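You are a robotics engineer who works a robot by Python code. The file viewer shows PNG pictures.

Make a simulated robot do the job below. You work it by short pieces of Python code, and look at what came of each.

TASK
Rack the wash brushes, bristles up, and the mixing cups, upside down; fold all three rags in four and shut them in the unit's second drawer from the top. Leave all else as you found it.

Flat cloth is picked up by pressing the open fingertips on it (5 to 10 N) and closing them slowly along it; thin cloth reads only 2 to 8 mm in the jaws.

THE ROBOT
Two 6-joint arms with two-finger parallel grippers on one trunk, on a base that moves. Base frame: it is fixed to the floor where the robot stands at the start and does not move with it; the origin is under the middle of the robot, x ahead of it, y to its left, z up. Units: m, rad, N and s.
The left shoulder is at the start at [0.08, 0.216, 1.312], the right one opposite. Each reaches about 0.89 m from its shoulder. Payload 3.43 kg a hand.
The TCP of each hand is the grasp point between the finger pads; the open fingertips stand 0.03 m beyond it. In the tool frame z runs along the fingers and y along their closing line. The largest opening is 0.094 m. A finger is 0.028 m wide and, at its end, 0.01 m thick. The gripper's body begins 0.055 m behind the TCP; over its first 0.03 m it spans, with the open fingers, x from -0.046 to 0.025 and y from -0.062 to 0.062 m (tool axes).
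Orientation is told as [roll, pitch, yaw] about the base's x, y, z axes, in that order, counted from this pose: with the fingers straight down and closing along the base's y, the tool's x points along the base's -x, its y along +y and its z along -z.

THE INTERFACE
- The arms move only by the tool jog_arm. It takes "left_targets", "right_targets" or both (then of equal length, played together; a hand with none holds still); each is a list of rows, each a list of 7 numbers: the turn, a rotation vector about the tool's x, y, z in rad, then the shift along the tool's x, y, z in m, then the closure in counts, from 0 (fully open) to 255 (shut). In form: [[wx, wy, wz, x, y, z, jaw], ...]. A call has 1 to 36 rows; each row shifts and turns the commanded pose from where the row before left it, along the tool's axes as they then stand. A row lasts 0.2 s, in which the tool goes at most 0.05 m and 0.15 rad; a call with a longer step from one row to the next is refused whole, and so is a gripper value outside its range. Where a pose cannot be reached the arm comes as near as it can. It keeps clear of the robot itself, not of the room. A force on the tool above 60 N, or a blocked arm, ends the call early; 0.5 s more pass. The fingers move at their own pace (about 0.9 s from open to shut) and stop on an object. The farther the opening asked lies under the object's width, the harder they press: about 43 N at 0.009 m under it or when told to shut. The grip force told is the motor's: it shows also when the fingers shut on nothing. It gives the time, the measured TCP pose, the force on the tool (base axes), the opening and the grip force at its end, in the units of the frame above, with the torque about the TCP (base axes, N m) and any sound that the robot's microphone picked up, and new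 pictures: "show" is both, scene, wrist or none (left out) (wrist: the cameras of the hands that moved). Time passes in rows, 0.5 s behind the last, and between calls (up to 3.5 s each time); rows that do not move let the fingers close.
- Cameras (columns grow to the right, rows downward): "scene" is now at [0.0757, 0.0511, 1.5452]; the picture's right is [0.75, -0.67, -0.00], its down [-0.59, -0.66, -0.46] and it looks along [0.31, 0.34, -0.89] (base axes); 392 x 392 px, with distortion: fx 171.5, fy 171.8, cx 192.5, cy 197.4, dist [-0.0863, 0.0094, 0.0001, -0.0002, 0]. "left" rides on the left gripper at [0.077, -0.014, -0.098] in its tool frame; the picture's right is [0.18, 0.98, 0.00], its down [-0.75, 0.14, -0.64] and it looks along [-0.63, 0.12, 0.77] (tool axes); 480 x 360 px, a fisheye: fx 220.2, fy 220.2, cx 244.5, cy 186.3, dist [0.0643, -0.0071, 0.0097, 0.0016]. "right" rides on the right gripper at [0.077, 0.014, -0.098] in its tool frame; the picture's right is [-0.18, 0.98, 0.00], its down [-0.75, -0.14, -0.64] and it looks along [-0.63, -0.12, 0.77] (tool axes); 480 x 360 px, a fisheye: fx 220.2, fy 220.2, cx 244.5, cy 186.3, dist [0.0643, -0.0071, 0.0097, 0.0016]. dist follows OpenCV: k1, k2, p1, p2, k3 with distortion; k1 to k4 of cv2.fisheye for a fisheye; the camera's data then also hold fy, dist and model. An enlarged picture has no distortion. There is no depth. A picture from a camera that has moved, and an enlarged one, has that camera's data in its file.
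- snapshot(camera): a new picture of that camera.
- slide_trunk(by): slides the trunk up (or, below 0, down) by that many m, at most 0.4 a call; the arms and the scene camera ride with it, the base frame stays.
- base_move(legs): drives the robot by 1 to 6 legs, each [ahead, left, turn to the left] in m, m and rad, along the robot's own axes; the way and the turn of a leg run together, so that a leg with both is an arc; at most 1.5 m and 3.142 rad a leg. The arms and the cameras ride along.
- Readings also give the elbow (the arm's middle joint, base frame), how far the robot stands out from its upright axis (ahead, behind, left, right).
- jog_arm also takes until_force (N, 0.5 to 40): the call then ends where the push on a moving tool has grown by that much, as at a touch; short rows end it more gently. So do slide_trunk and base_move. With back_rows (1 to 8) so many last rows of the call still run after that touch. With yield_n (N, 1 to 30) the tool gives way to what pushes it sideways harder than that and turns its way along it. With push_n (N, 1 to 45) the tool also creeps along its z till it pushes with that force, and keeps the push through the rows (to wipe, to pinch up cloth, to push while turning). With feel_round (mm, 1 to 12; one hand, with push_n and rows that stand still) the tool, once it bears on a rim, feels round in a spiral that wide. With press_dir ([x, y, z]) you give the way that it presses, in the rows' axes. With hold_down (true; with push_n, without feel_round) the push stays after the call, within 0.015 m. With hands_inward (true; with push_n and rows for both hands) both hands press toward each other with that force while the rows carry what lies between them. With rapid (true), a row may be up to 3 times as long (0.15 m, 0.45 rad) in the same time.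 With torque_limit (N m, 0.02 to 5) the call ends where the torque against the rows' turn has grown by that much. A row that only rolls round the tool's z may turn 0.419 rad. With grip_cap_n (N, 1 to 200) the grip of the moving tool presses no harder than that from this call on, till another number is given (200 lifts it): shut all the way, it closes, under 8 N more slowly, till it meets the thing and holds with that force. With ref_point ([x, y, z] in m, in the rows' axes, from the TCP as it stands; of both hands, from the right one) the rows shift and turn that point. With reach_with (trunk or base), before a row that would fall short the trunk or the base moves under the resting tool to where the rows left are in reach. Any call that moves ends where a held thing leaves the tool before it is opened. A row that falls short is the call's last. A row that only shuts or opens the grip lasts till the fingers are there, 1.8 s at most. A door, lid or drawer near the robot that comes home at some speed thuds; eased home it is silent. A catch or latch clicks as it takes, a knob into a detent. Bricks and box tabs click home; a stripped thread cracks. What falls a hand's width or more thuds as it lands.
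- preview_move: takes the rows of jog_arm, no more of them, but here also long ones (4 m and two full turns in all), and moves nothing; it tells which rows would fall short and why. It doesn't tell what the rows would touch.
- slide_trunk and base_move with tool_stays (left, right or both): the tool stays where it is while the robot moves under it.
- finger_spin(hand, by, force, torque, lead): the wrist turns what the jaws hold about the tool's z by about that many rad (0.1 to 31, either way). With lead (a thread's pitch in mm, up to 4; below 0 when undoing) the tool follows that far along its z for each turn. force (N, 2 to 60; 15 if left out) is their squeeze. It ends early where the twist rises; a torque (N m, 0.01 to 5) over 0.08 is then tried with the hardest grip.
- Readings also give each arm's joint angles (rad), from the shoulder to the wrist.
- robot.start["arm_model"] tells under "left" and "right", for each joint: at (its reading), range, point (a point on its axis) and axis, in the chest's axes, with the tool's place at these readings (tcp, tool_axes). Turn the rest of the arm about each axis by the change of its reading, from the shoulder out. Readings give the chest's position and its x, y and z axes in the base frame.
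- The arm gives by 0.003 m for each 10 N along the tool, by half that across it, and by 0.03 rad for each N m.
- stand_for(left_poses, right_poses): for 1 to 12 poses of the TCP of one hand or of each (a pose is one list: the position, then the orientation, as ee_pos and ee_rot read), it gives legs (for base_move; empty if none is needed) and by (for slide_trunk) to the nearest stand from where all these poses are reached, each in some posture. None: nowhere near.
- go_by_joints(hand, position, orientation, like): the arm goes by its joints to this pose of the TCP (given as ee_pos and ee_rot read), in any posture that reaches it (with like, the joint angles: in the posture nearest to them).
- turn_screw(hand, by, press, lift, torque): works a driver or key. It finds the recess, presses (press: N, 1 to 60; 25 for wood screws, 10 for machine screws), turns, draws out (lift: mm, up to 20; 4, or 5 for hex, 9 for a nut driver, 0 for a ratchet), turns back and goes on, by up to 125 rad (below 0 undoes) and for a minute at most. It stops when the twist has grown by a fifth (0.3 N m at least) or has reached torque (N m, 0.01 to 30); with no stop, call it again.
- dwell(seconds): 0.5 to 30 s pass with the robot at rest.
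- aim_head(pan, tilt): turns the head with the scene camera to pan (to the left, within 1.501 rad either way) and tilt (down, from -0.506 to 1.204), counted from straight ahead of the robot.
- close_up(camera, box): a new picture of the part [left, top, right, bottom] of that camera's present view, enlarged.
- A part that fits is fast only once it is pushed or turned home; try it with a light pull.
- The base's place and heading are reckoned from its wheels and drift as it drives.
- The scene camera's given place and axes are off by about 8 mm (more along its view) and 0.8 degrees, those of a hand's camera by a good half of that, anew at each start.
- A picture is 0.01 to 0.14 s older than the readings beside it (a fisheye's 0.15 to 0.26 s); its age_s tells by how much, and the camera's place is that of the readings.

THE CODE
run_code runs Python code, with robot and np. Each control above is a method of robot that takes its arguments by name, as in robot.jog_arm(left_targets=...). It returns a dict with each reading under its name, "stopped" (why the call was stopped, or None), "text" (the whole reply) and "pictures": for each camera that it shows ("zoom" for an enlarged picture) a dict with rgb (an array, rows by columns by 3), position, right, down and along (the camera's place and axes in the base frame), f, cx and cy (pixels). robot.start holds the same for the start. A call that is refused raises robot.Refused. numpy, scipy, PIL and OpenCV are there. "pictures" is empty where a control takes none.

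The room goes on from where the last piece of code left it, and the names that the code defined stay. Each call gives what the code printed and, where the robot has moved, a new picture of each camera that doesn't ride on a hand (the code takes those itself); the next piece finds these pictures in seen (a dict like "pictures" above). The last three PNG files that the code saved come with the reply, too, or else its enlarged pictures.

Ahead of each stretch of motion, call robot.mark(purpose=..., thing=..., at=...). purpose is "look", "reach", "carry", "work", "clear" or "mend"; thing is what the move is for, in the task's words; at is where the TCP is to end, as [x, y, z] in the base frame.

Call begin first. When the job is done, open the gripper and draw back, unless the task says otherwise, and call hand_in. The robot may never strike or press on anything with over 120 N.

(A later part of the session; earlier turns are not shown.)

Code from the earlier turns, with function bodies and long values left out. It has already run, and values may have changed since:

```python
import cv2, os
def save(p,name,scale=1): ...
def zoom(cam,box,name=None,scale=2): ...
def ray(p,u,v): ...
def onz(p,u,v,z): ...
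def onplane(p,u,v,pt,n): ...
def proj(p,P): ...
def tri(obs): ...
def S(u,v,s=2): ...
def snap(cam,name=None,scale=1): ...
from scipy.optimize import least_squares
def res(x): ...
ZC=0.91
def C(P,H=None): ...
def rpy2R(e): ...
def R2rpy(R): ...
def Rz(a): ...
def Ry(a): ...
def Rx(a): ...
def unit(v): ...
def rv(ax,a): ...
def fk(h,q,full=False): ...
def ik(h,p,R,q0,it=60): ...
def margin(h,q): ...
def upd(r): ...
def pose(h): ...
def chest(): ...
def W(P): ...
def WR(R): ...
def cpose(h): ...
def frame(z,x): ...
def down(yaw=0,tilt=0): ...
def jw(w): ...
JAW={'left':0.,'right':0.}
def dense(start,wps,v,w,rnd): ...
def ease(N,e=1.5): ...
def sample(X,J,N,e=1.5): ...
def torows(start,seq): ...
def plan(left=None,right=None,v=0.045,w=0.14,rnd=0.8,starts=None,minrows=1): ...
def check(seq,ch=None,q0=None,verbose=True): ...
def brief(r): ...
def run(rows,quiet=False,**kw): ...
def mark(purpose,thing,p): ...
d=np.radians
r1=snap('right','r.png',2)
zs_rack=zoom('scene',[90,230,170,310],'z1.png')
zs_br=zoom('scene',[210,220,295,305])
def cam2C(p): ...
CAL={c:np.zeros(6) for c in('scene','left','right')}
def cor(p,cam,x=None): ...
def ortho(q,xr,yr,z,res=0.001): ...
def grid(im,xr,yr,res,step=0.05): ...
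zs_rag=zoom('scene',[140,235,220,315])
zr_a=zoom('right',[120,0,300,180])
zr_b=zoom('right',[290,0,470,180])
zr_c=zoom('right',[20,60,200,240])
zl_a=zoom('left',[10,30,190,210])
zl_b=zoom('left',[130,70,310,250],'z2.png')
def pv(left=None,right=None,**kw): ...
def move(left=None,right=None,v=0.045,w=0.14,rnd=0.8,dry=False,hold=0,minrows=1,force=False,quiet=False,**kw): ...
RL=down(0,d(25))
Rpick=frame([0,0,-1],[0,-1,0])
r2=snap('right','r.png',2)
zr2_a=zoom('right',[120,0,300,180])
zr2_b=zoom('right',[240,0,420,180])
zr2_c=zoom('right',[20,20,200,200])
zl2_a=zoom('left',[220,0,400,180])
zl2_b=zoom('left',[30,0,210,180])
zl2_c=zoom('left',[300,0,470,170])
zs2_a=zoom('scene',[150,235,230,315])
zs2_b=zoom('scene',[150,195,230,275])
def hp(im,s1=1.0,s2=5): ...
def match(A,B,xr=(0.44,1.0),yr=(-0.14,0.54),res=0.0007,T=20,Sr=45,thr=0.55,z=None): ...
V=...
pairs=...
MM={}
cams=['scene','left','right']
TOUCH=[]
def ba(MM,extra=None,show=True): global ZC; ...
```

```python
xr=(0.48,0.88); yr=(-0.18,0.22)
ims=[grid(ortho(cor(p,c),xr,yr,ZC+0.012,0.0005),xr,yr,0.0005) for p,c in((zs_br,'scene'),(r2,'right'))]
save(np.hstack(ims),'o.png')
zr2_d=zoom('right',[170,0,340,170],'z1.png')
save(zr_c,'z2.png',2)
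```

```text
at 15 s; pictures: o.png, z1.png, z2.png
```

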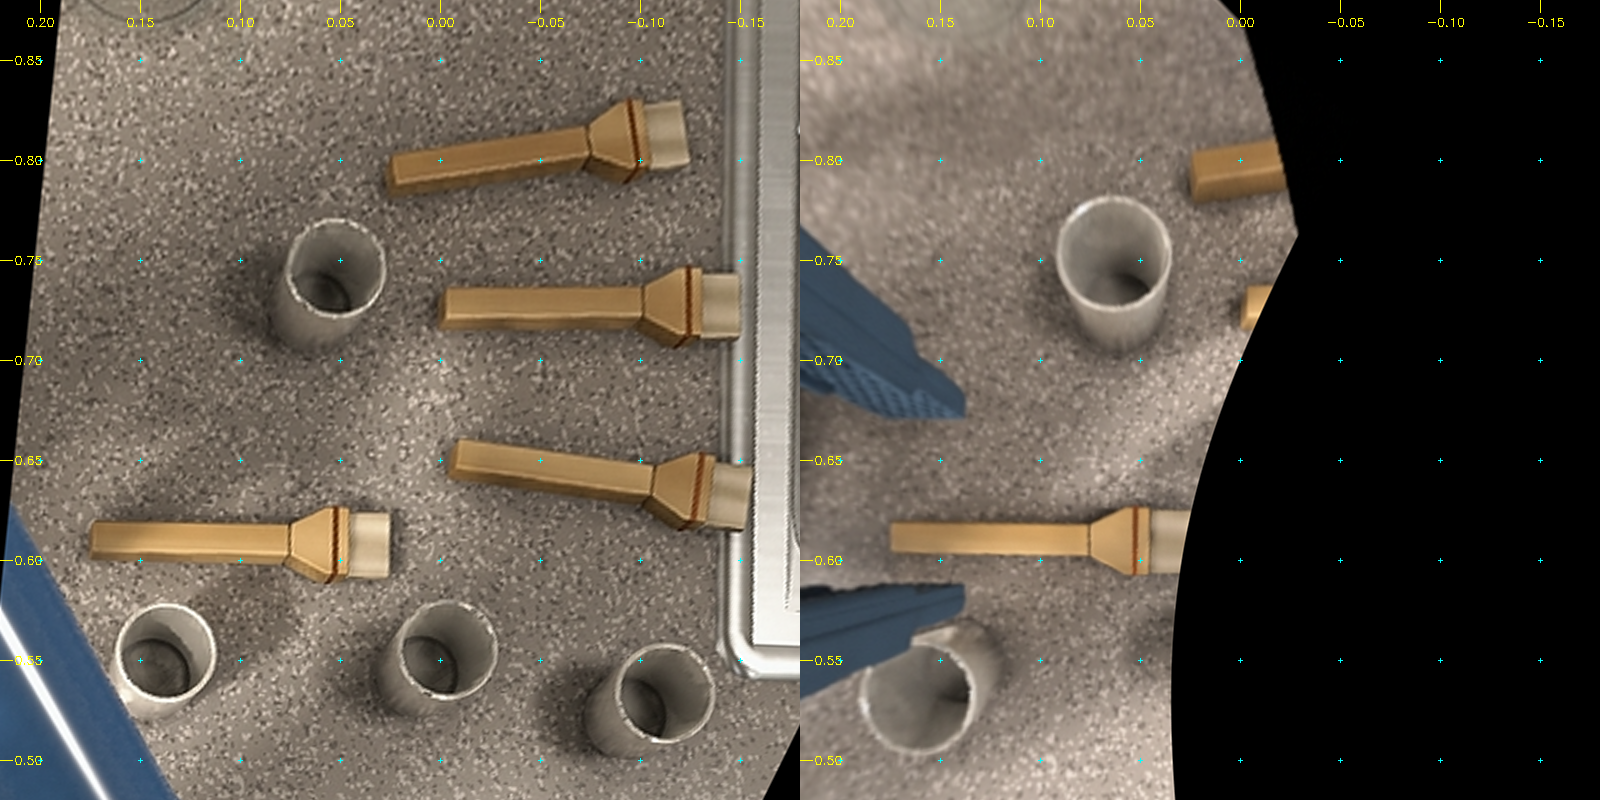

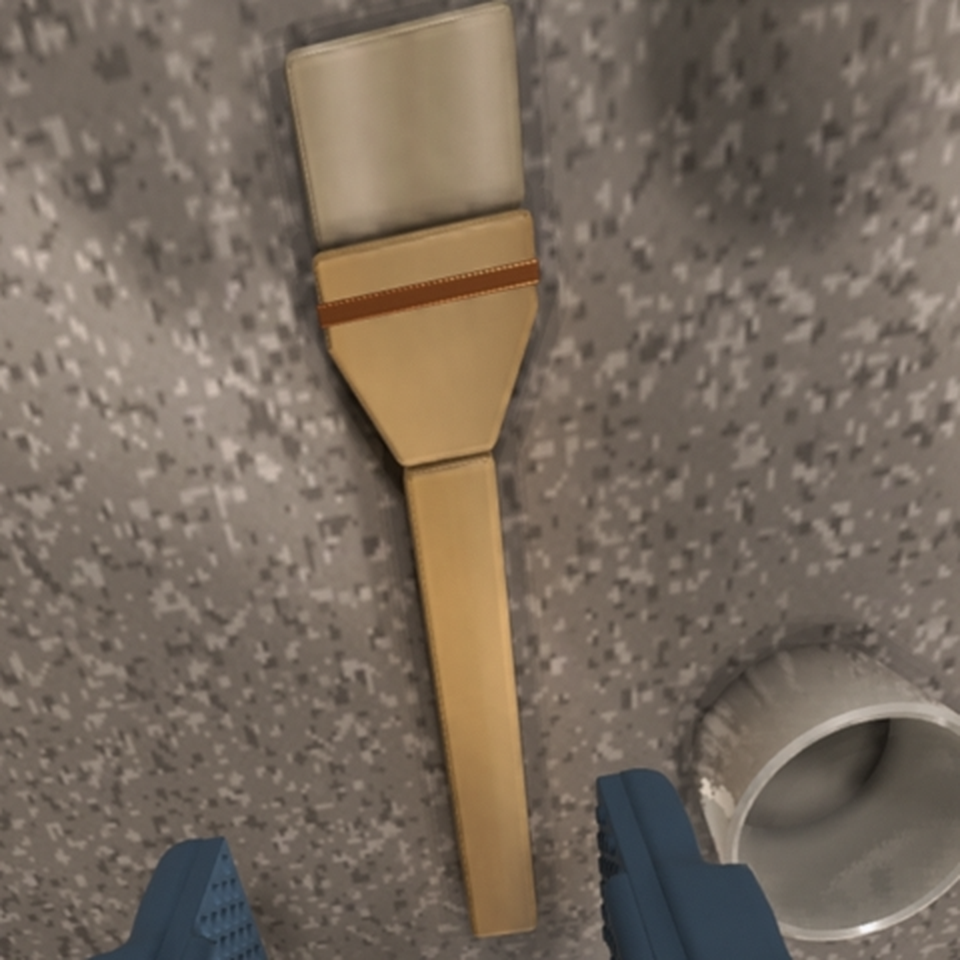

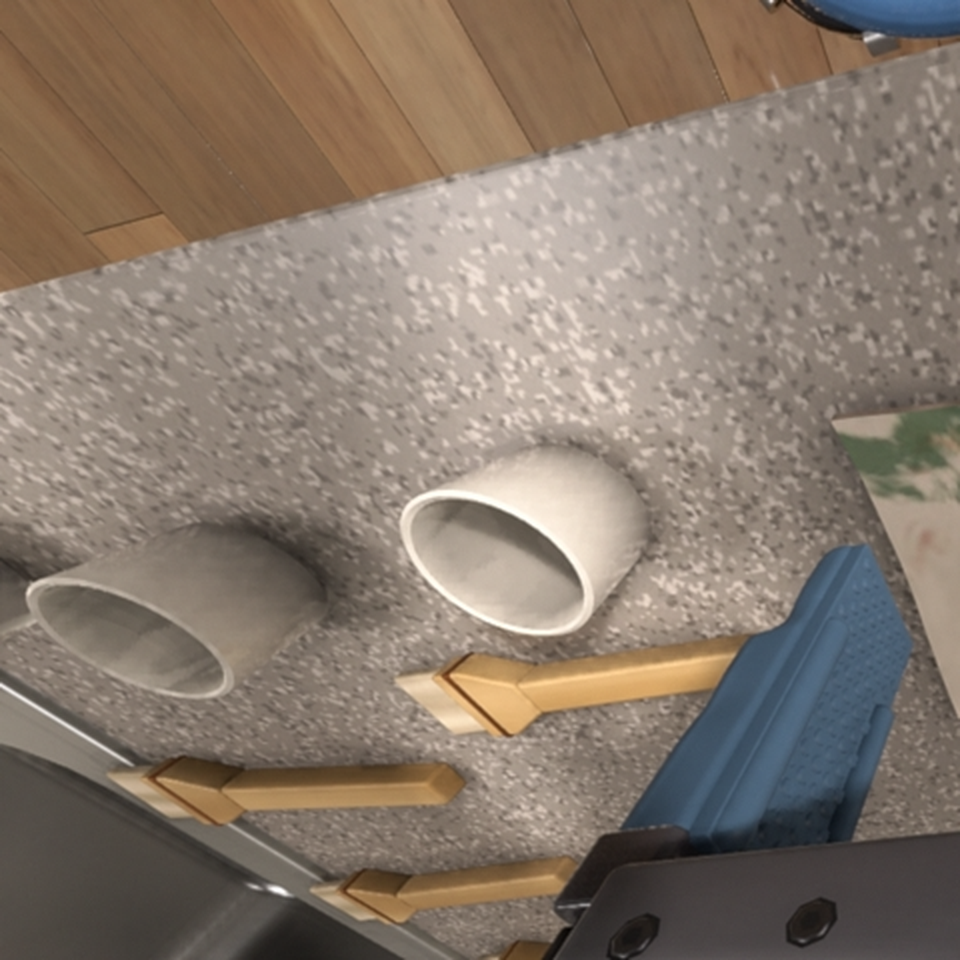

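```python
def T(*obs):
    X,e=tri([(cor(p,c),*S(*uv)) for p,c,uv in obs]); return np.round(X,4),np.round(np.array(e)*1000,1)
def Z(p,c,uv,z): return onz(cor(p,c),*S(*uv),z)
print('neck',T((zr2_d,'right',(450,461)),(zs_br,'scene',(251,440)),(zr_c,'right',(531,697))))
print('band ends',T((zr2_d,'right',(539,271)),(zs_br,'scene',(299,472))),T((zr2_d,'right',(321,315)),(zs_br,'scene',(289,412))))
print([Z(zr2_d,'right',uv,ZC+0.015) for uv in [(405,470),(495,455),(475,937),(537,930),(315,255),(530,210),(287,60),(512,5)]])
for nm,a,b in [('h1',(690,563),(219,513)),('h1',(774,574),(251,513)),('h2',(629,758),(260,371)),('h2',(694,765),(292,370)),('h2',(682,802),(282,406)),('h2',(619,795),(250,407))]:
    print(nm,T((zl_b,'left',a),(zs_rack,'scene',b)))
save(zl2_c,'z1.png',2); save(zs_rack,'z2.png',3)
```

```text
neck (array([0.6103, 0.0757, 0.9283]), array([0.6, 1.1, 0.6]))
band ends (array([0.5924, 0.0534, 0.9296]), array([0.1, 0.1])) (array([0.6257, 0.0519, 0.9315]), array([0.9, 0.9]))
[array([0.6174, 0.0753, 0.9308]), array([0.602 , 0.0758, 0.9308]), array([0.6187, 0.1729, 0.9308]), array([0.604 , 0.1734, 0.9308]), array([0.6255, 0.0455, 0.9308]), array([0.5932, 0.0461, 0.9308]), array([0.6243, 0.0251, 0.9308]), array([0.5936, 0.0255, 0.9308])]
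h1 (array([0.5504, 0.671 , 0.9514]), array([9.5, 9.5]))
h1 (array([0.5664, 0.6846, 0.923 ]), array([6.1, 6.1]))
h2 (array([0.6189, 0.6695, 0.9571]), array([9.4, 9.4]))
h2 (array([0.6329, 0.6782, 0.9382]), array([6., 6.]))
h2 (array([0.601 , 0.6653, 0.9705]), array([8.2, 8.2]))
h2 (array([0.591 , 0.6599, 0.9843]), array([5.5, 5.5]))
at 15 s; pictures: z1.png, z2.png
```

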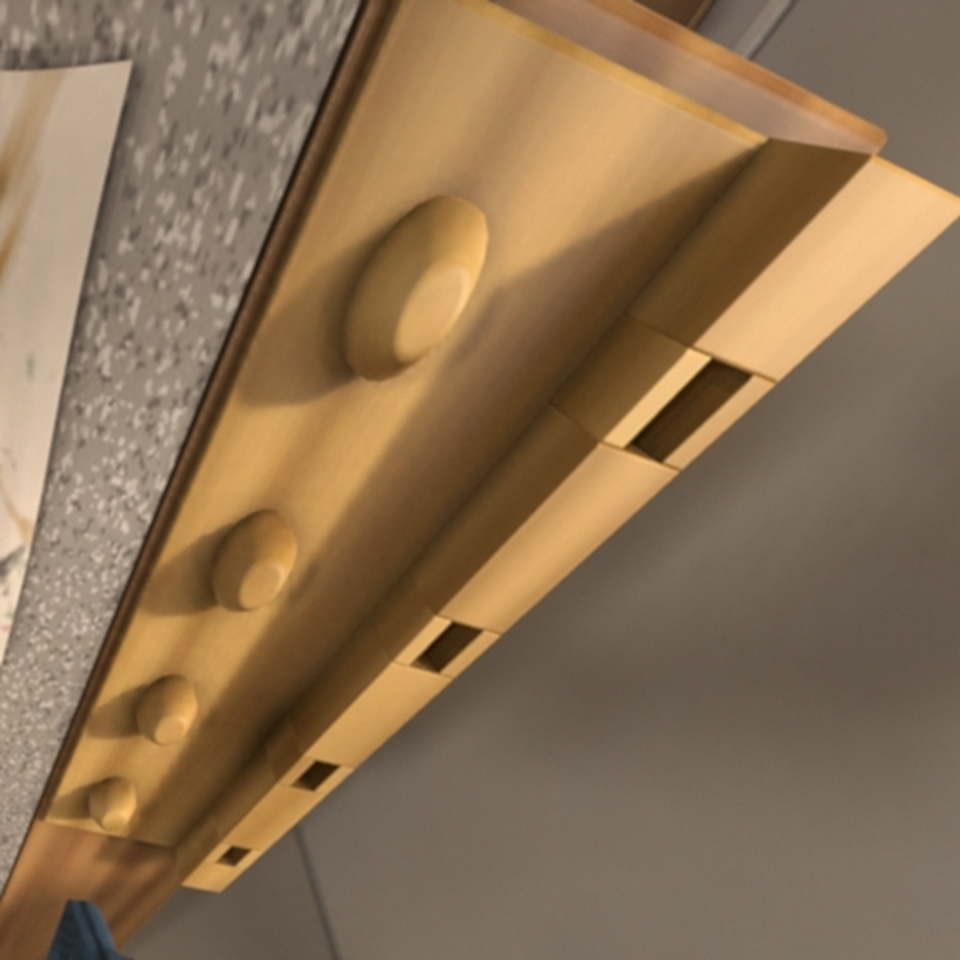

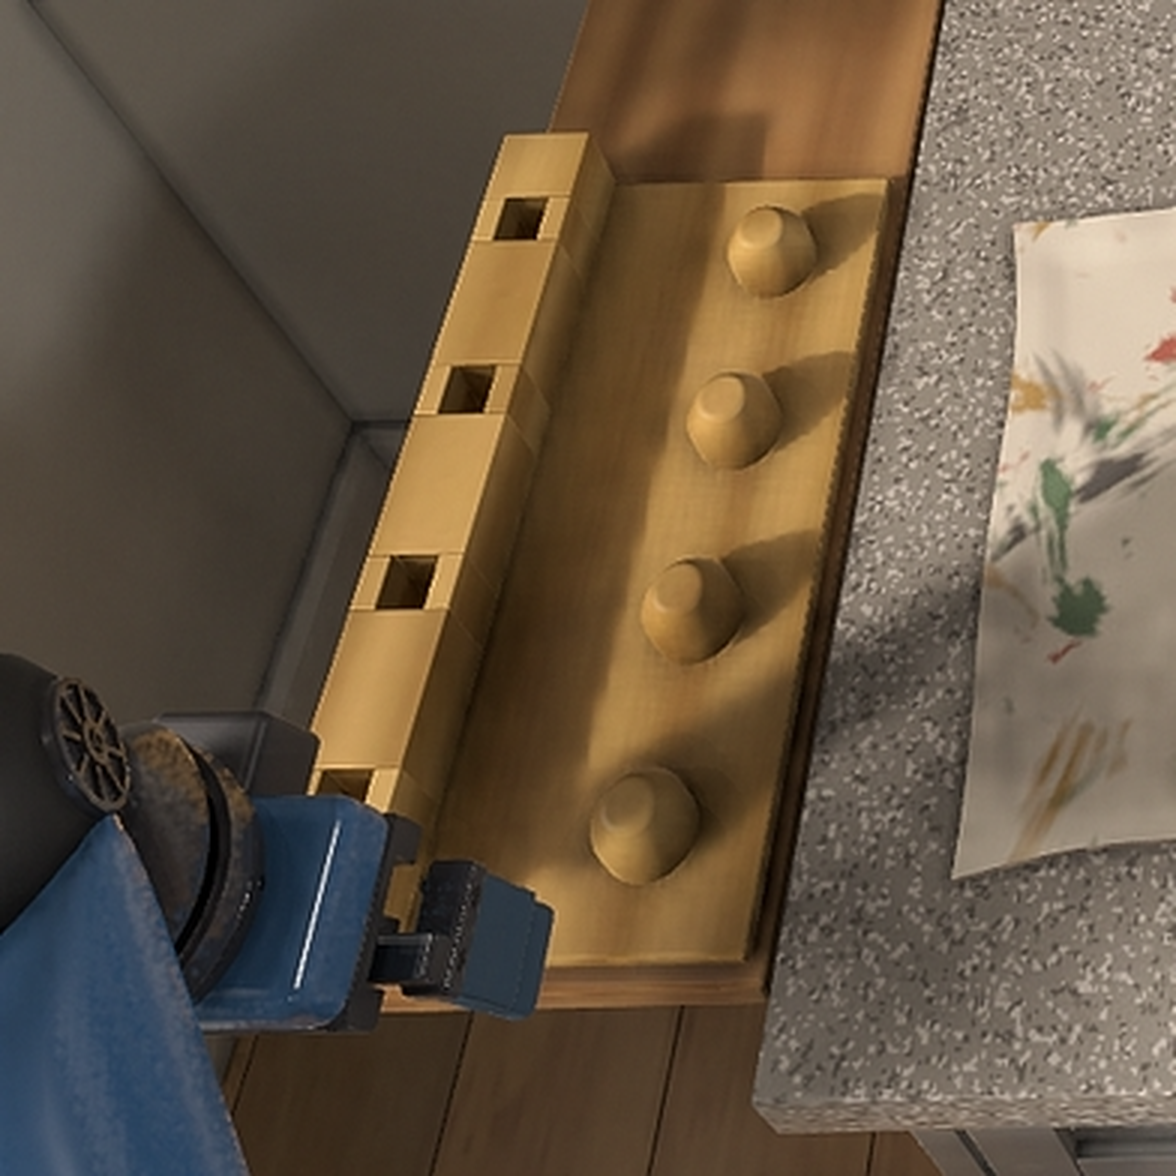

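```python
V['lb']=(zl_b,'left'); V['l2c']=(zl2_c,'left'); V['sr']=(zs_rack,'scene')
HC={'lb':{1:[(690,563),(774,574),(752,634),(676,625)],2:[(629,758),(694,765),(682,802),(619,795)]},
'l2c':{1:[(714,357),(755,373),(662,462),(621,448)],2:[(452,621),(484,629),(443,673),(412,666)],3:[(311,760),(339,766),(318,790),(291,784)],4:[(229,847),(252,851),(238,866),(215,862)]},
'sr':{1:[None,None,(324,770),(374,769)],2:[(423,609),(374,610),(389,556),(437,555)],3:[(484,413),(437,414),(453,366),(496,366)],4:[(536,238),(494,240),(505,199),(547,198)]}}
PTS={}
for n in HC:
    for k in HC[n]:
        for i,uv in enumerate(HC[n][k]):
            if uv: PTS.setdefault((k,i),[]).append((n,*S(*uv,3 if n=='sr' else 2)))
def ptres(X,z):
    Q={}; out=[]
    for k,o in PTS.items():
        if len(o)<2: continue
        for n,_,_ in o:
            if n not in Q: Q[n]=cor(V[n][0],V[n][1],X[V[n][1]])
        rs=[ray(Q[n],u,v) for n,u,v in o]; Ms=[np.eye(3)-np.outer(dd,dd) for _,dd in rs]
        P=np.linalg.solve(sum(Ms),sum(M@oo for M,(oo,_) in zip(Ms,rs)))
        for M,(oo,_) in zip(Ms,rs): out+=list(M@(P-oo)/0.0007)
    return np.array(out)
def showpts():
    R={}
    for k,o in PTS.items():
        if len(o)>1:
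            X,e=tri([(cor(*V[n]),u,v) for n,u,v in o]); R[k]=X; print(k,X,np.round(np.array(e)*1000,1))
    return R
ba(MM,ptres); HP=showpts()
```

```text
scene [  4.9402   4.9271  -6.6859 -14.7228  -3.4837  22.7603] [1.5865 1.4798 0.9177 1.2048 1.7667 1.2102]
left [ 0.9006  3.5673 -0.1046 -1.6086  5.4527  7.277 ] [0.5043 1.6186 0.6156 0.8973 1.5922 0.7956]
right [  0.8399   2.2054   2.0926  -6.4139  -6.7847 -10.2957] [0.3643 1.2748 1.214  0.8055 1.1162 1.1729]
ZC 0.9119025832676793 0.001869974714360084
('r1c', 'r2b') 23 [0.1882 0.3207] [0.2073 0.3207]
('r1c', 'r2a') 3 [-0.5191 -0.021 ] [0.5191 0.0631]
('r1a', 's3') 37 [0.0767 0.0524] [0.0891 0.1451]
('r1b', 's3') 23 [ 0.0718 -0.1801] [0.1176 0.2624]
('r1c', 's2') 52 [-0.2845  0.0259] [0.307 0.206]
('r2a', 's2') 32 [0.0428 0.2281] [0.0654 0.2281]
('r2b', 's2') 22 [-0.1986 -0.1484] [0.1986 0.1484]
('r2c', 's2') 102 [0.1649 0.1093] [0.1723 0.2092]
('r2b', 's3') 3 [-0.3579  0.3305] [0.3579 0.3305]
('l1a', 's3') 41 [-0.2314  0.7489] [0.4194 1.4608]
('l1a', 'r1b') 30 [-0.428   0.7624] [0.4864 0.8514]
('l1a', 'r1a') 14 [ 1.0035 -3.4286] [1.0035 3.4286]
('l2a', 's4') 34 [ 0.1508 -0.3102] [0.1508 0.3115]
('l2b', 's4') 140 [ 0.1065 -0.2238] [0.2491 0.3294]
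('l2b', 'r2c') 80 [-0.0194 -0.2993] [0.4274 0.4189]
('l2a', 'r1b') 4 [0.077  0.5962] [0.2389 0.6278]
('l2b', 's2') 89 [ 0.0594 -0.037 ] [0.3087 0.3075]
(1, 0) [0.5293 0.6602 0.9606] [0.5 0.5]
(1, 1) [0.5296 0.6774 0.9597] [0.1 0.1]
(1, 2) [0.5488 0.6776 0.9593] [0.4 0.5 0.8]
(1, 3) [0.5488 0.6609 0.9592] [0.3 0.4 0.4]
(2, 0) [0.5998 0.66   0.9598] [0.3 0.2 0.2]
(2, 1) [0.5999 0.6767 0.9596] [0.2 0.3 0.5]
(2, 2) [0.618  0.6776 0.9599] [0.7 0.8 0.7]
(2, 3) [0.6179 0.6608 0.96  ] [0.9 0.9 0.5]
(3, 0) [0.6722 0.6608 0.956 ] [0.3 0.3]
(3, 1) [0.671  0.6769 0.9583] [0.1 0.1]
(3, 2) [0.6853 0.674  0.964 ] [1.1 1.1]
(3, 3) [0.6883 0.6606 0.9583] [0.6 0.6]
(4, 0) [0.7405 0.6587 0.9603] [0.3 0.3]
(4, 1) [0.7384 0.6738 0.9629] [0.1 0.1]
(4, 2) [0.7559 0.6754 0.9619] [1. 1.]
(4, 3) [0.7583 0.66   0.9588] [0.3 0.3]
at 15 s; pictures: none, as the robot has not moved
```

```python
for k in MM: MM[k]=[m for m in MM[k] if m[3][0]>0.475]
ba(MM,ptres,show=False); print(ZC,CAL)
b=[Z(zr2_d,'right',uv,ZC+0.015) for uv in [(405,470),(495,455),(475,937),(537,930)]]; print(b)
neck=(b[0]+b[1])/2; end=(b[2]+b[3])/2; ax=unit(neck-end); print(end,ax,np.linalg.norm(neck-end))
G=0.045
g=end+ax*G; Rp=frame([0,0,-1],ax)
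mark('reach','wash brush',(g[0],g[1],ZC+0.032))
r=move(right=[((g[0],g[1],0.995),Rp,jw(0.035)),((g[0],g[1],ZC+0.040),Rp)],v=0.03)
r=move(right=[((g[0],g[1],ZC+0.026),Rp)],v=0.003,until_force=3)
r3=snap('right','r.png',2)
```

```text
0.9118788972483708 {'scene': array([ 0.0051,  0.0051, -0.0066, -0.0146, -0.0036,  0.0228]), 'left': array([ 0.0009,  0.0035, -0.0001, -0.0018,  0.0055,  0.0073]), 'right': array([ 0.0008,  0.0022,  0.0021, -0.0064, -0.0067, -0.0103])}
[array([0.6177, 0.0747, 0.9269]), array([0.6023, 0.0752, 0.9269]), array([0.6188, 0.1725, 0.9269]), array([0.604 , 0.173 , 0.9269])]
[0.6114 0.1728 0.9269] [-0.0145 -0.9999  0.    ] 0.09784582179790166
right rows 4 err 0.0000 margin(j,row) (0.092, 6, 0) maxdq 0.06 elbow z 1.13 q [-0.13  0.06  0.    1.71 -0.   -1.76 -1.44]
t=16.0 stopped=None
 left: C[0.6304 0.4613 1.1491] z[ 0.423  0.001 -0.906] y[0.001 1.    0.001] F[-0.2  0.8 -0.4] w=0.0599 g=0.1
 right: C[0.6109 0.1267 0.9524] z[ 0.002 -0.004 -1.   ] y[-1.     0.017 -0.002] F[ 0.1 -0.   0.4] w=0.0348 g=0.0
 chest C[0.1607 0.3002 1.492 ]
 right joints allow a turn about the tool's z of: [4.363, -1.571]
right rows 7 err 0.0000 margin(j,row) (0.247, 6, 0) maxdq 0.01 elbow z 1.13 q [-0.13  0.05  0.    1.67 -0.   -1.72 -1.44]
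t=17.8 stopped=stopped in row 7 (right hand): the force on the tool changed by as much as was asked; the commanded pose now lies on the row's line, as far along as the tool got
 left: C[0.6303 0.4613 1.149 ] z[ 0.423  0.001 -0.906] y[0.001 1.    0.001] F[-0.2  0.5  0.1] w=0.0599 g=0.0
 right: C[0.6117 0.1283 0.9406] z[ 0.     0.002 -1.   ] y[-1.     0.017  0.   ] F[ 0.1 -0.3  1.2] w=0.0348 g=0.0
 chest C[0.1607 0.3002 1.4919]
 right joints allow a turn about the tool's z of: [4.363, -1.571]
 stopped in row 7 (right hand): the force on the tool changed by as much as was asked; the commanded pose now lies on the row's line, as far along as the tool got
at 18 s; pictures: scene, r.png
```

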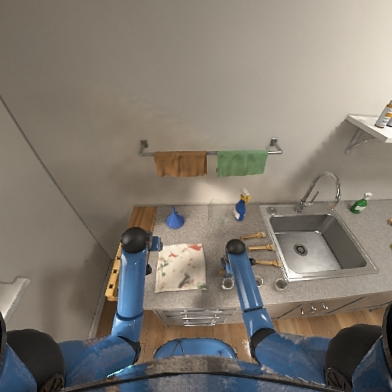

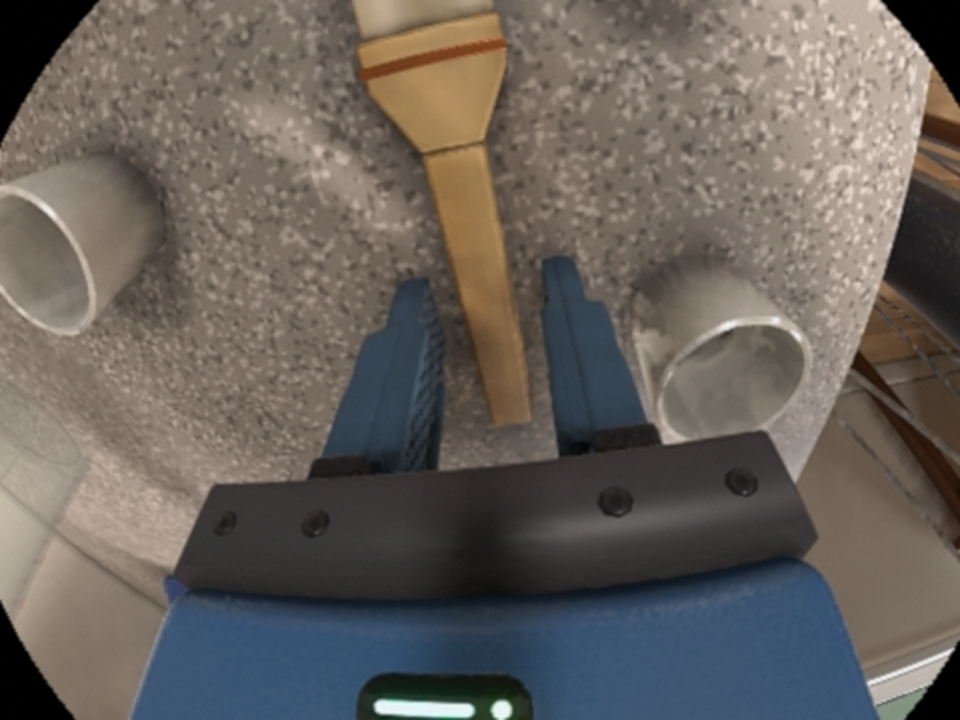

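```python
TOUCH.append(0.911); V['r3']=(r3,'right')
MM['r3','r2b']=match(V['r3'],V['r2b'],Sr=15); MM['r3','s2']=match(V['r3'],V['s2'],Sr=15); print(len(MM['r3','r2b']),len(MM['r3','s2']))
ba(MM,ptres,show=False); print(ZC,CAL)
def grip(h,jaw=255,pre=None,**kw):
    rows=([[0,0,0,*pre,int(JAW[h])]] if pre is not None else [])+[[0,0,0,0,0,0,int(jaw)]]
    return run({h:rows},**kw)
r=grip('right',255,pre=[0,0,-0.0015])
Rho=frame([0,1,0],[0,0,1]); Rmid=frame([0.1,0.75,-0.65],[-1,0,0])
HO=np.array([0.66,0.37,1.04])
def toho():
    p,R=cpose('right')
    return [(p+[0,0,0.06],R),((0.66,0.19,1.03),Rmid),((0.66,0.28,1.04),Rho),(HO-[0,0.0235,0],Rho)]
seq=move(right=toho(),left=[((0.59,0.37,1.14),RL,jw(0.045))],dry=True)
```

```text
16 65
0.9111782809000961 {'scene': array([ 0.0057,  0.0063, -0.0067, -0.0136, -0.0045,  0.0223]), 'left': array([ 0.0006,  0.0027, -0.0002, -0.0025,  0.0067,  0.0071]), 'right': array([ 0.0011,  0.0021,  0.003 , -0.0041, -0.0074, -0.012 ])}
t=18.7 stopped=None
 left: C[0.6303 0.4613 1.1491] z[ 0.423  0.001 -0.906] y[0.001 1.    0.001] F[-0.6 -0.2  0.1] w=0.0599 g=0.1
 right: C[0.6114 0.1268 0.9423] z[ 0.     0.002 -1.   ] y[-1.     0.017  0.   ] F[-0.   0.9 -0.5] w=0.0147 g=43.2
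 chest C[0.1607 0.3002 1.4919]
 right joints allow a turn about the tool's z of: [4.363, -1.571]
left rows 30 err 0.0000 margin(j,row) (0.059, 6, 29) maxdq 0.01 elbow z 1.13 q [-0.49  0.02  0.    2.32 -0.22 -1.95  0.38]
right rows 30 err 0.0000 margin(j,row) (0.012, 6, 5) maxdq 0.12 elbow z 1.13 q [-0.15  0.25  0.    1.08  1.6  -1.44  1.33]
every row is in reach
at 19 s; pictures: scene
```

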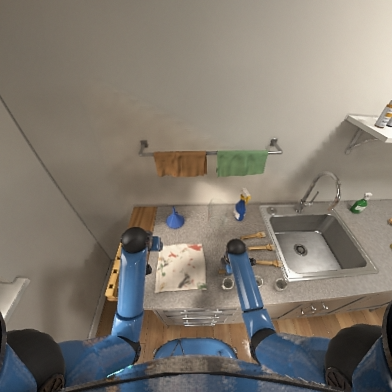

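```python
mark('carry','wash brush',HO-[0,0.0235,0])
r=move(right=toho(),left=[((0.59,0.37,1.14),RL,jw(0.045))])
r4=snap('right','r.png',2); l4=snap('left','l.png',2)
z=zoom('scene',[150,215,220,285],'z1.png')
```

```text
left rows 30 err 0.0000 margin(j,row) (0.059, 6, 29) maxdq 0.01 elbow z 1.13 q [-0.49  0.02  0.    2.32 -0.22 -1.95  0.38]
right rows 30 err 0.0000 margin(j,row) (0.012, 6, 5) maxdq 0.12 elbow z 1.13 q [-0.15  0.25  0.    1.08  1.6  -1.44  1.33]
t=25.7 stopped=None
 left: C[0.5896 0.3702 1.1384] z[ 0.422 -0.001 -0.906] y[-0.004  1.    -0.003] F[-0.  -0.6 -0.8] w=0.0446 g=0.0
 right: C[0.6587 0.3479 1.0394] z[ 0.     1.    -0.002] y[ 1.    -0.    -0.003] F[0.1 0.2 0.2] w=0.0147 g=43.6
 chest C[0.161  0.3    1.4916]
 left joints allow a turn about the tool's z of: [3.316, -2.618]
 right joints allow a turn about the tool's z of: [1.571, -4.189]
at 26 s; pictures: scene, r.png, l.png, z1.png
```

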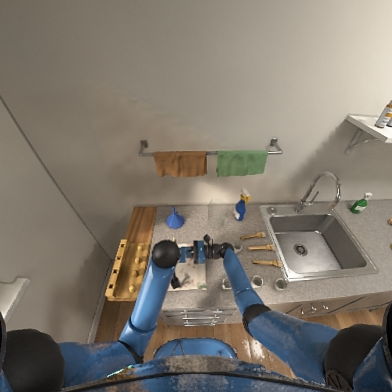

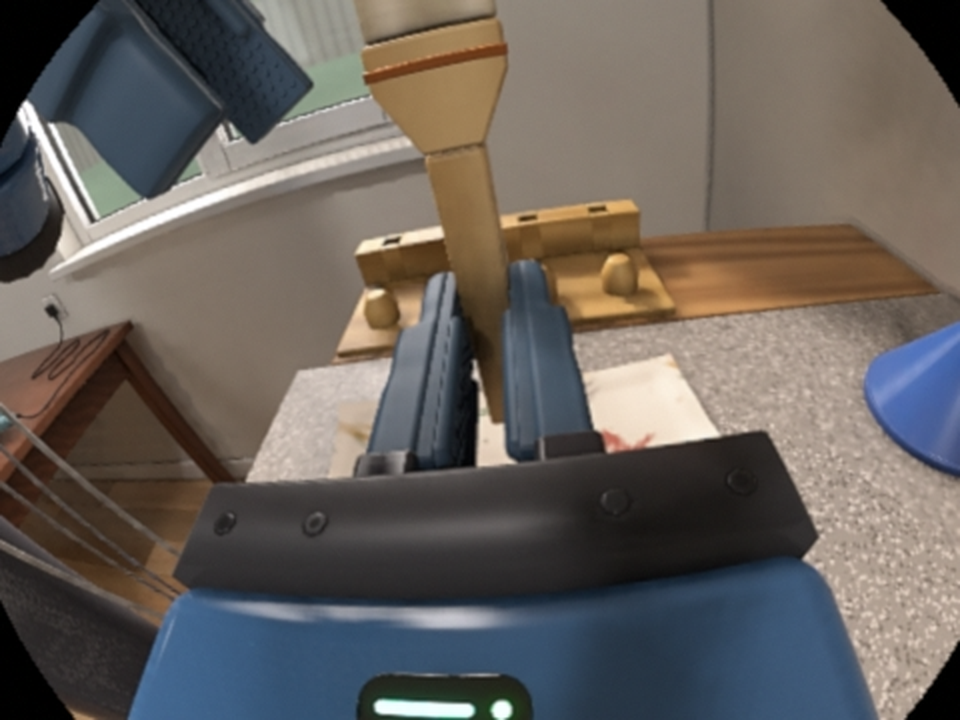

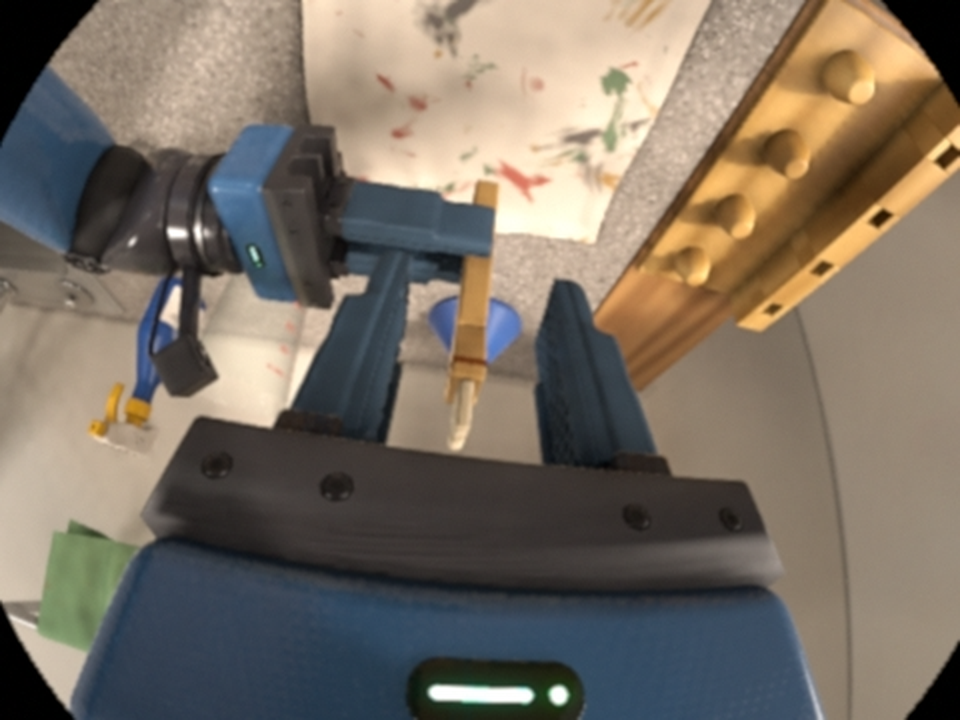

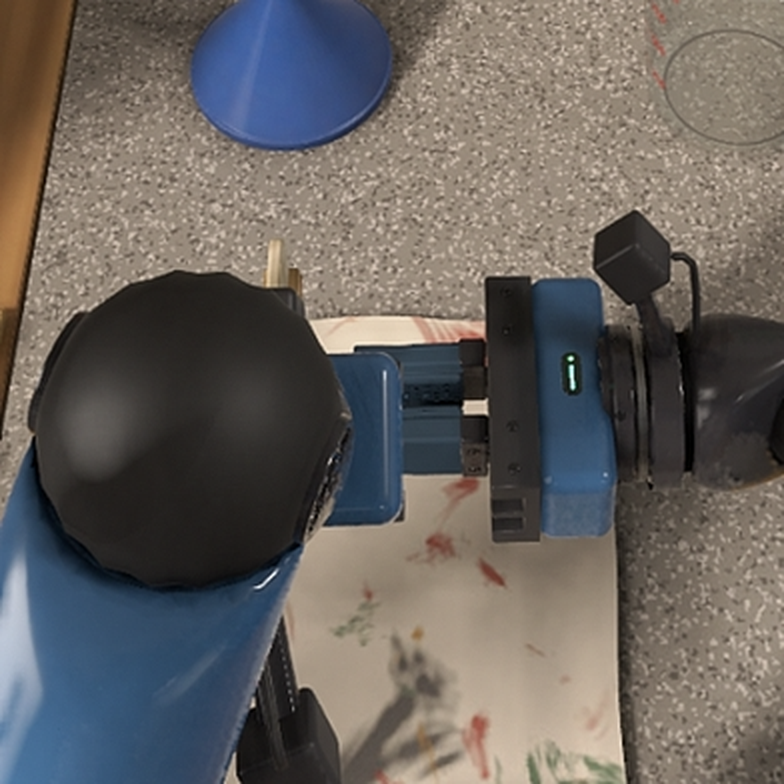

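```python
def T4(p,R): M=np.eye(4); M[:3,:3]=R; M[:3,3]=p; return M
def Th(h): return T4(*cpose(h))
def tp(M,P): return np.array(P,float)@M[:3,:3].T+M[:3,3]
# brush frame: origin at handle end, z toward bristles, x across the head's width, y through its thickness
def box(a,b,z0,z1,a1=None):
    a1=a if a1 is None else a1; s=[(1,1),(1,-1),(-1,-1),(-1,1)]
    lo=[(a*i,b*j,z0) for i,j in s]; hi=[(a1*i,b*j,z1) for i,j in s]
    return [(lo[k],lo[(k+1)%4]) for k in range(4)]+[(hi[k],hi[(k+1)%4]) for k in range(4)]+[(lo[k],hi[k]) for k in range(4)]
BR=box(.0075,.0075,0,.098)+box(.0075,.0075,.098,.116,.0162)+box(.0162,.0075,.116,.128)+box(.0155,.003,.128,.149)
def overlay(p,cam,items,s=2):
    q=cor(p,cam); im=cv2.resize(p['rgb'],None,fx=s,fy=s,interpolation=cv2.INTER_CUBIC)
    for edges,M,col in items:
        for a,b in edges:
            P=tp(M,np.linspace(a,b,8))
            if ((P-q['position'])@q['along']).min()<0.005: continue
            uv=(proj(q,P)+0.5)*s-0.5
            cv2.polylines(im,[np.round(uv*16).astype(np.int32)],False,col,1,cv2.LINE_AA,4)
    return im
BinR=T4([-0.046,0,0.0238],frame([1,0,0],[0,1,0]))
Mb=Th('right')@BinR; print(Mb)
zl4=zoom('left',[170,75,320,225]); zr4=zoom('right',[150,0,360,210]); zr4b=zoom('right',[160,60,350,200])
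save(overlay(zl4,'left',[(BR,Mb,(0,255,0))]),'z1.png'); save(overlay(zr4,'right',[(BR,Mb,(0,255,0))]),'z2.png')
HOLES=[np.array([x,y,0.960]) for x,y in((0.539,0.6688),(0.609,0.6685),(0.679,0.668),(0.749,0.6675))]
SQ=box(.009,.009,0,0)[:4]
save(overlay(zr4b,'right',[(SQ,T4(h,np.eye(3)),(0,255,0)) for h in HOLES]),'z3.png')
```

```text
[[ 1.      0.0002  0.0029  0.6586]
 [-0.0002  1.      0.0024  0.3716]
 [-0.0029 -0.0024  1.      0.9933]
 [ 0.      0.      0.      1.    ]]
at 26 s; pictures: z1.png, z2.png, z3.png
```

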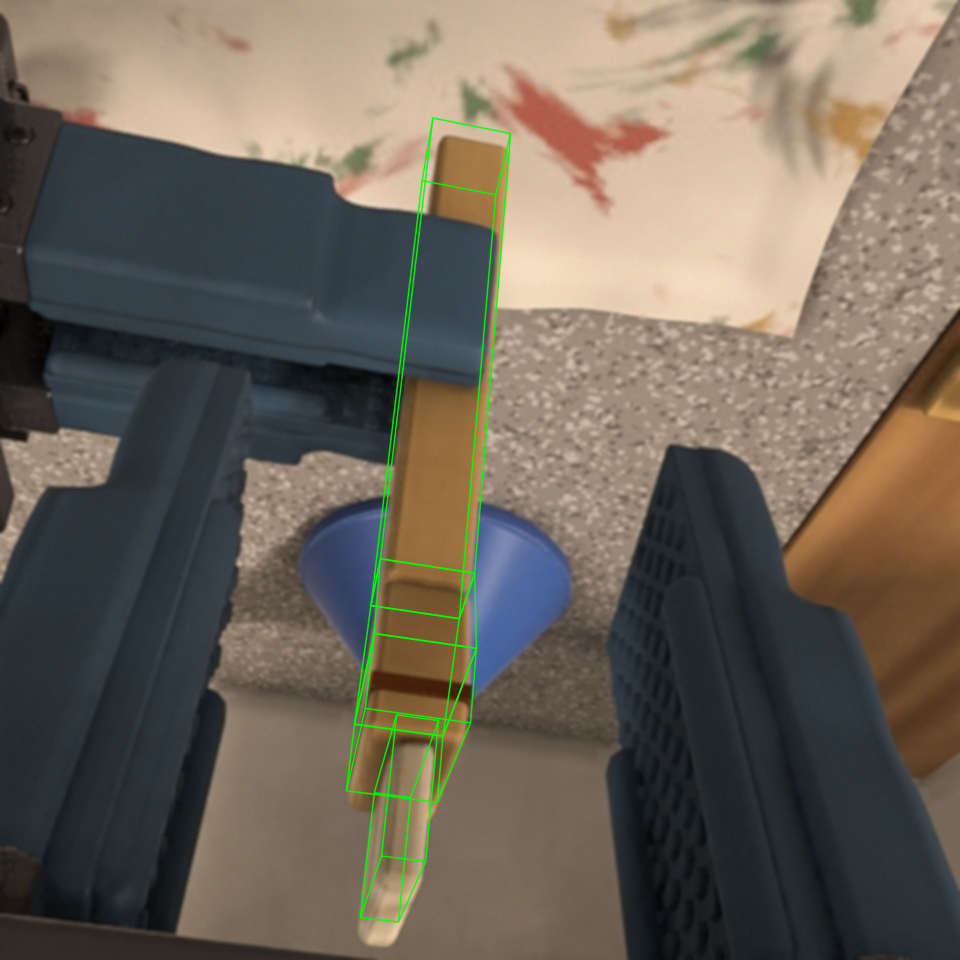

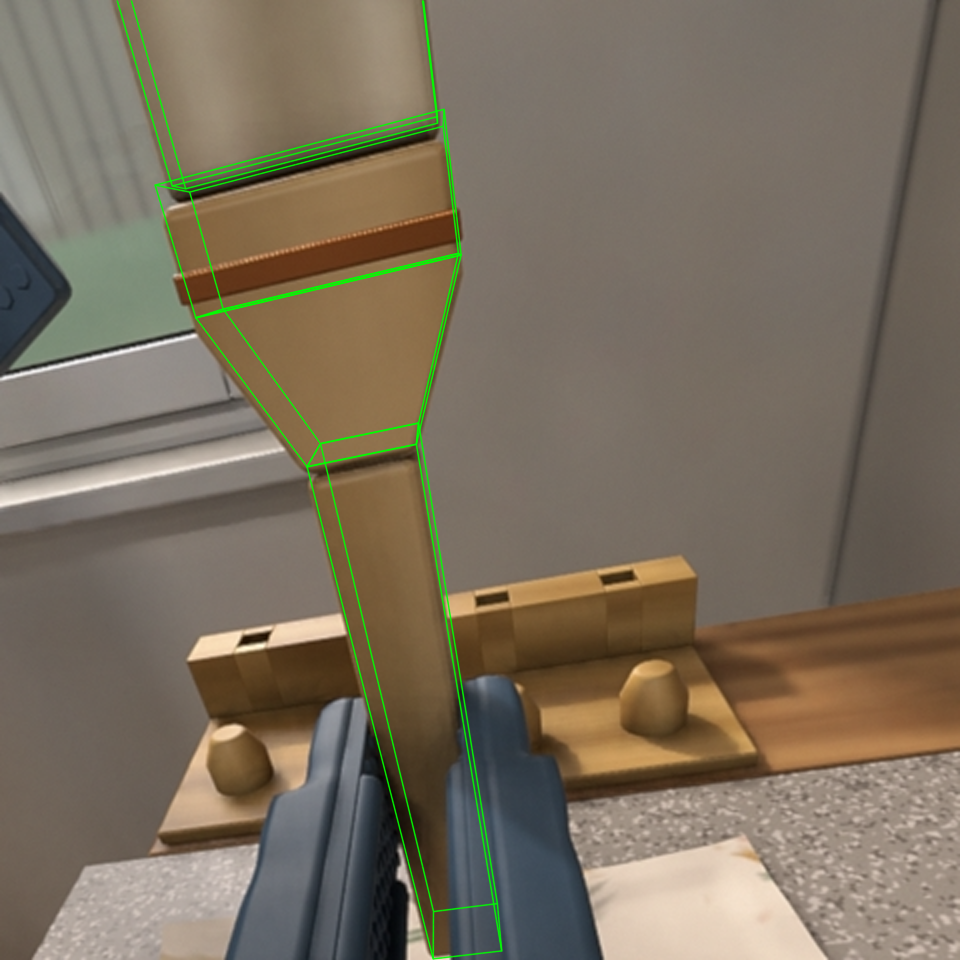

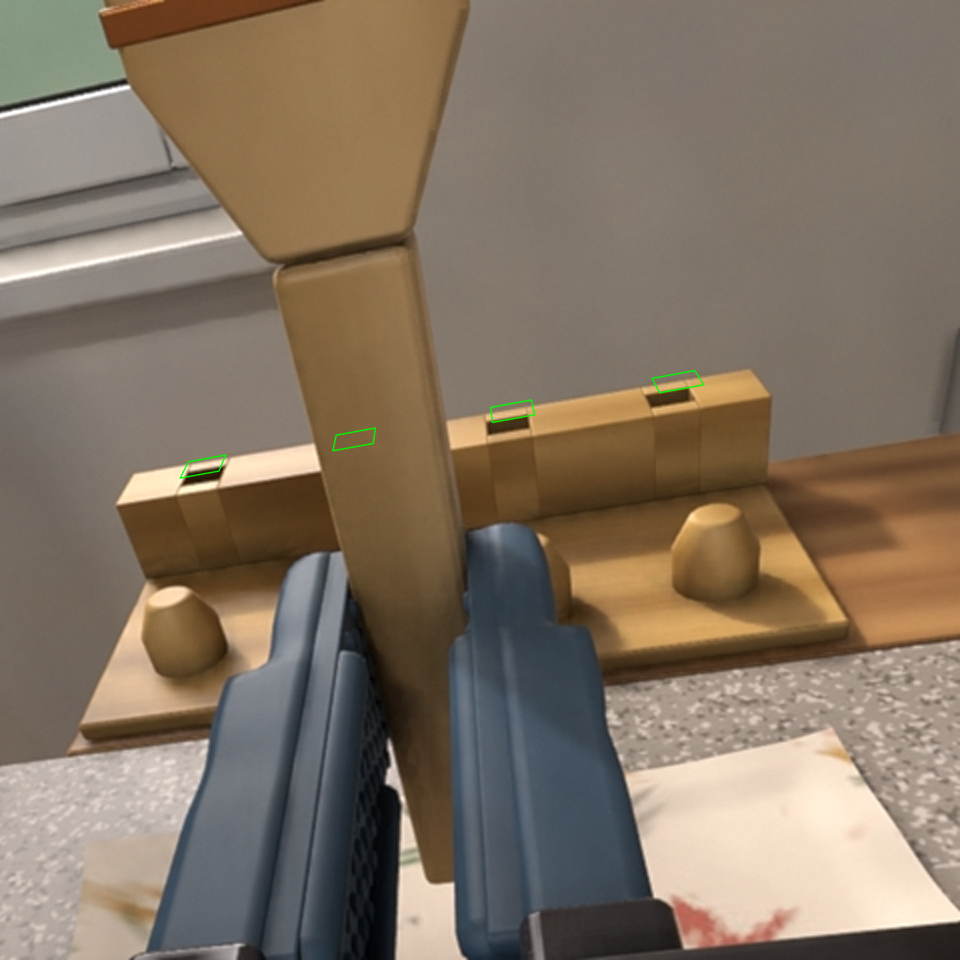

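```python
za=zoom('right',[270,85,350,165],'z1.png'); zb=zoom('right',[160,105,230,175],'z2.png'); zc=zoom('left',[325,10,480,165],'z3.png')
zd=zoom('right',[330,120,460,250]); ze=zoom('left',[290,0,400,110]); zf=zoom('left',[50,0,160,110]); zg=zoom('left',[240,110,310,180]); zh=zoom('right',[110,170,200,260])
V.update({'r4a':(za,'right'),'r4b':(zb,'right'),'l4c':(zc,'left'),'r4d':(zd,'right'),'l4e':(ze,'left'),'l4f':(zf,'left'),'l4g':(zg,'left'),'r4h':(zh,'right')})
for a,b in [('r4d','s4'),('l4e','s3'),('l4e','s4'),('l4f','s3'),('l4f','r2b'),('l4g','s4'),('r4h','s3'),('r4d','l2a')]:
    m=[x for x in match(V[a],V[b],Sr=18,thr=0.5) if x[3][0]>0.475]; MM[a,b]=m; print(a,b,len(m), np.median([x[2] for x in m],0)*1000 if m else '')
```

```text
r4d s4 26 [8.2626 3.8072 0.    ]
l4e s3 11 [-1.4558 -2.4986  0.    ]
l4e s4 6 [-2.0227 -2.8648  0.    ]
l4f s3 19 [-2.3295 -1.2579  0.    ]
l4f r2b 0 
l4g s4 9 [-2.769 -2.759  0.   ]
r4h s3 3 [0.7186 1.1857 0.    ]
r4d l2a 24 [8.4863 4.04   0.    ]
at 26 s; pictures: z1.png, z2.png, z3.png
```

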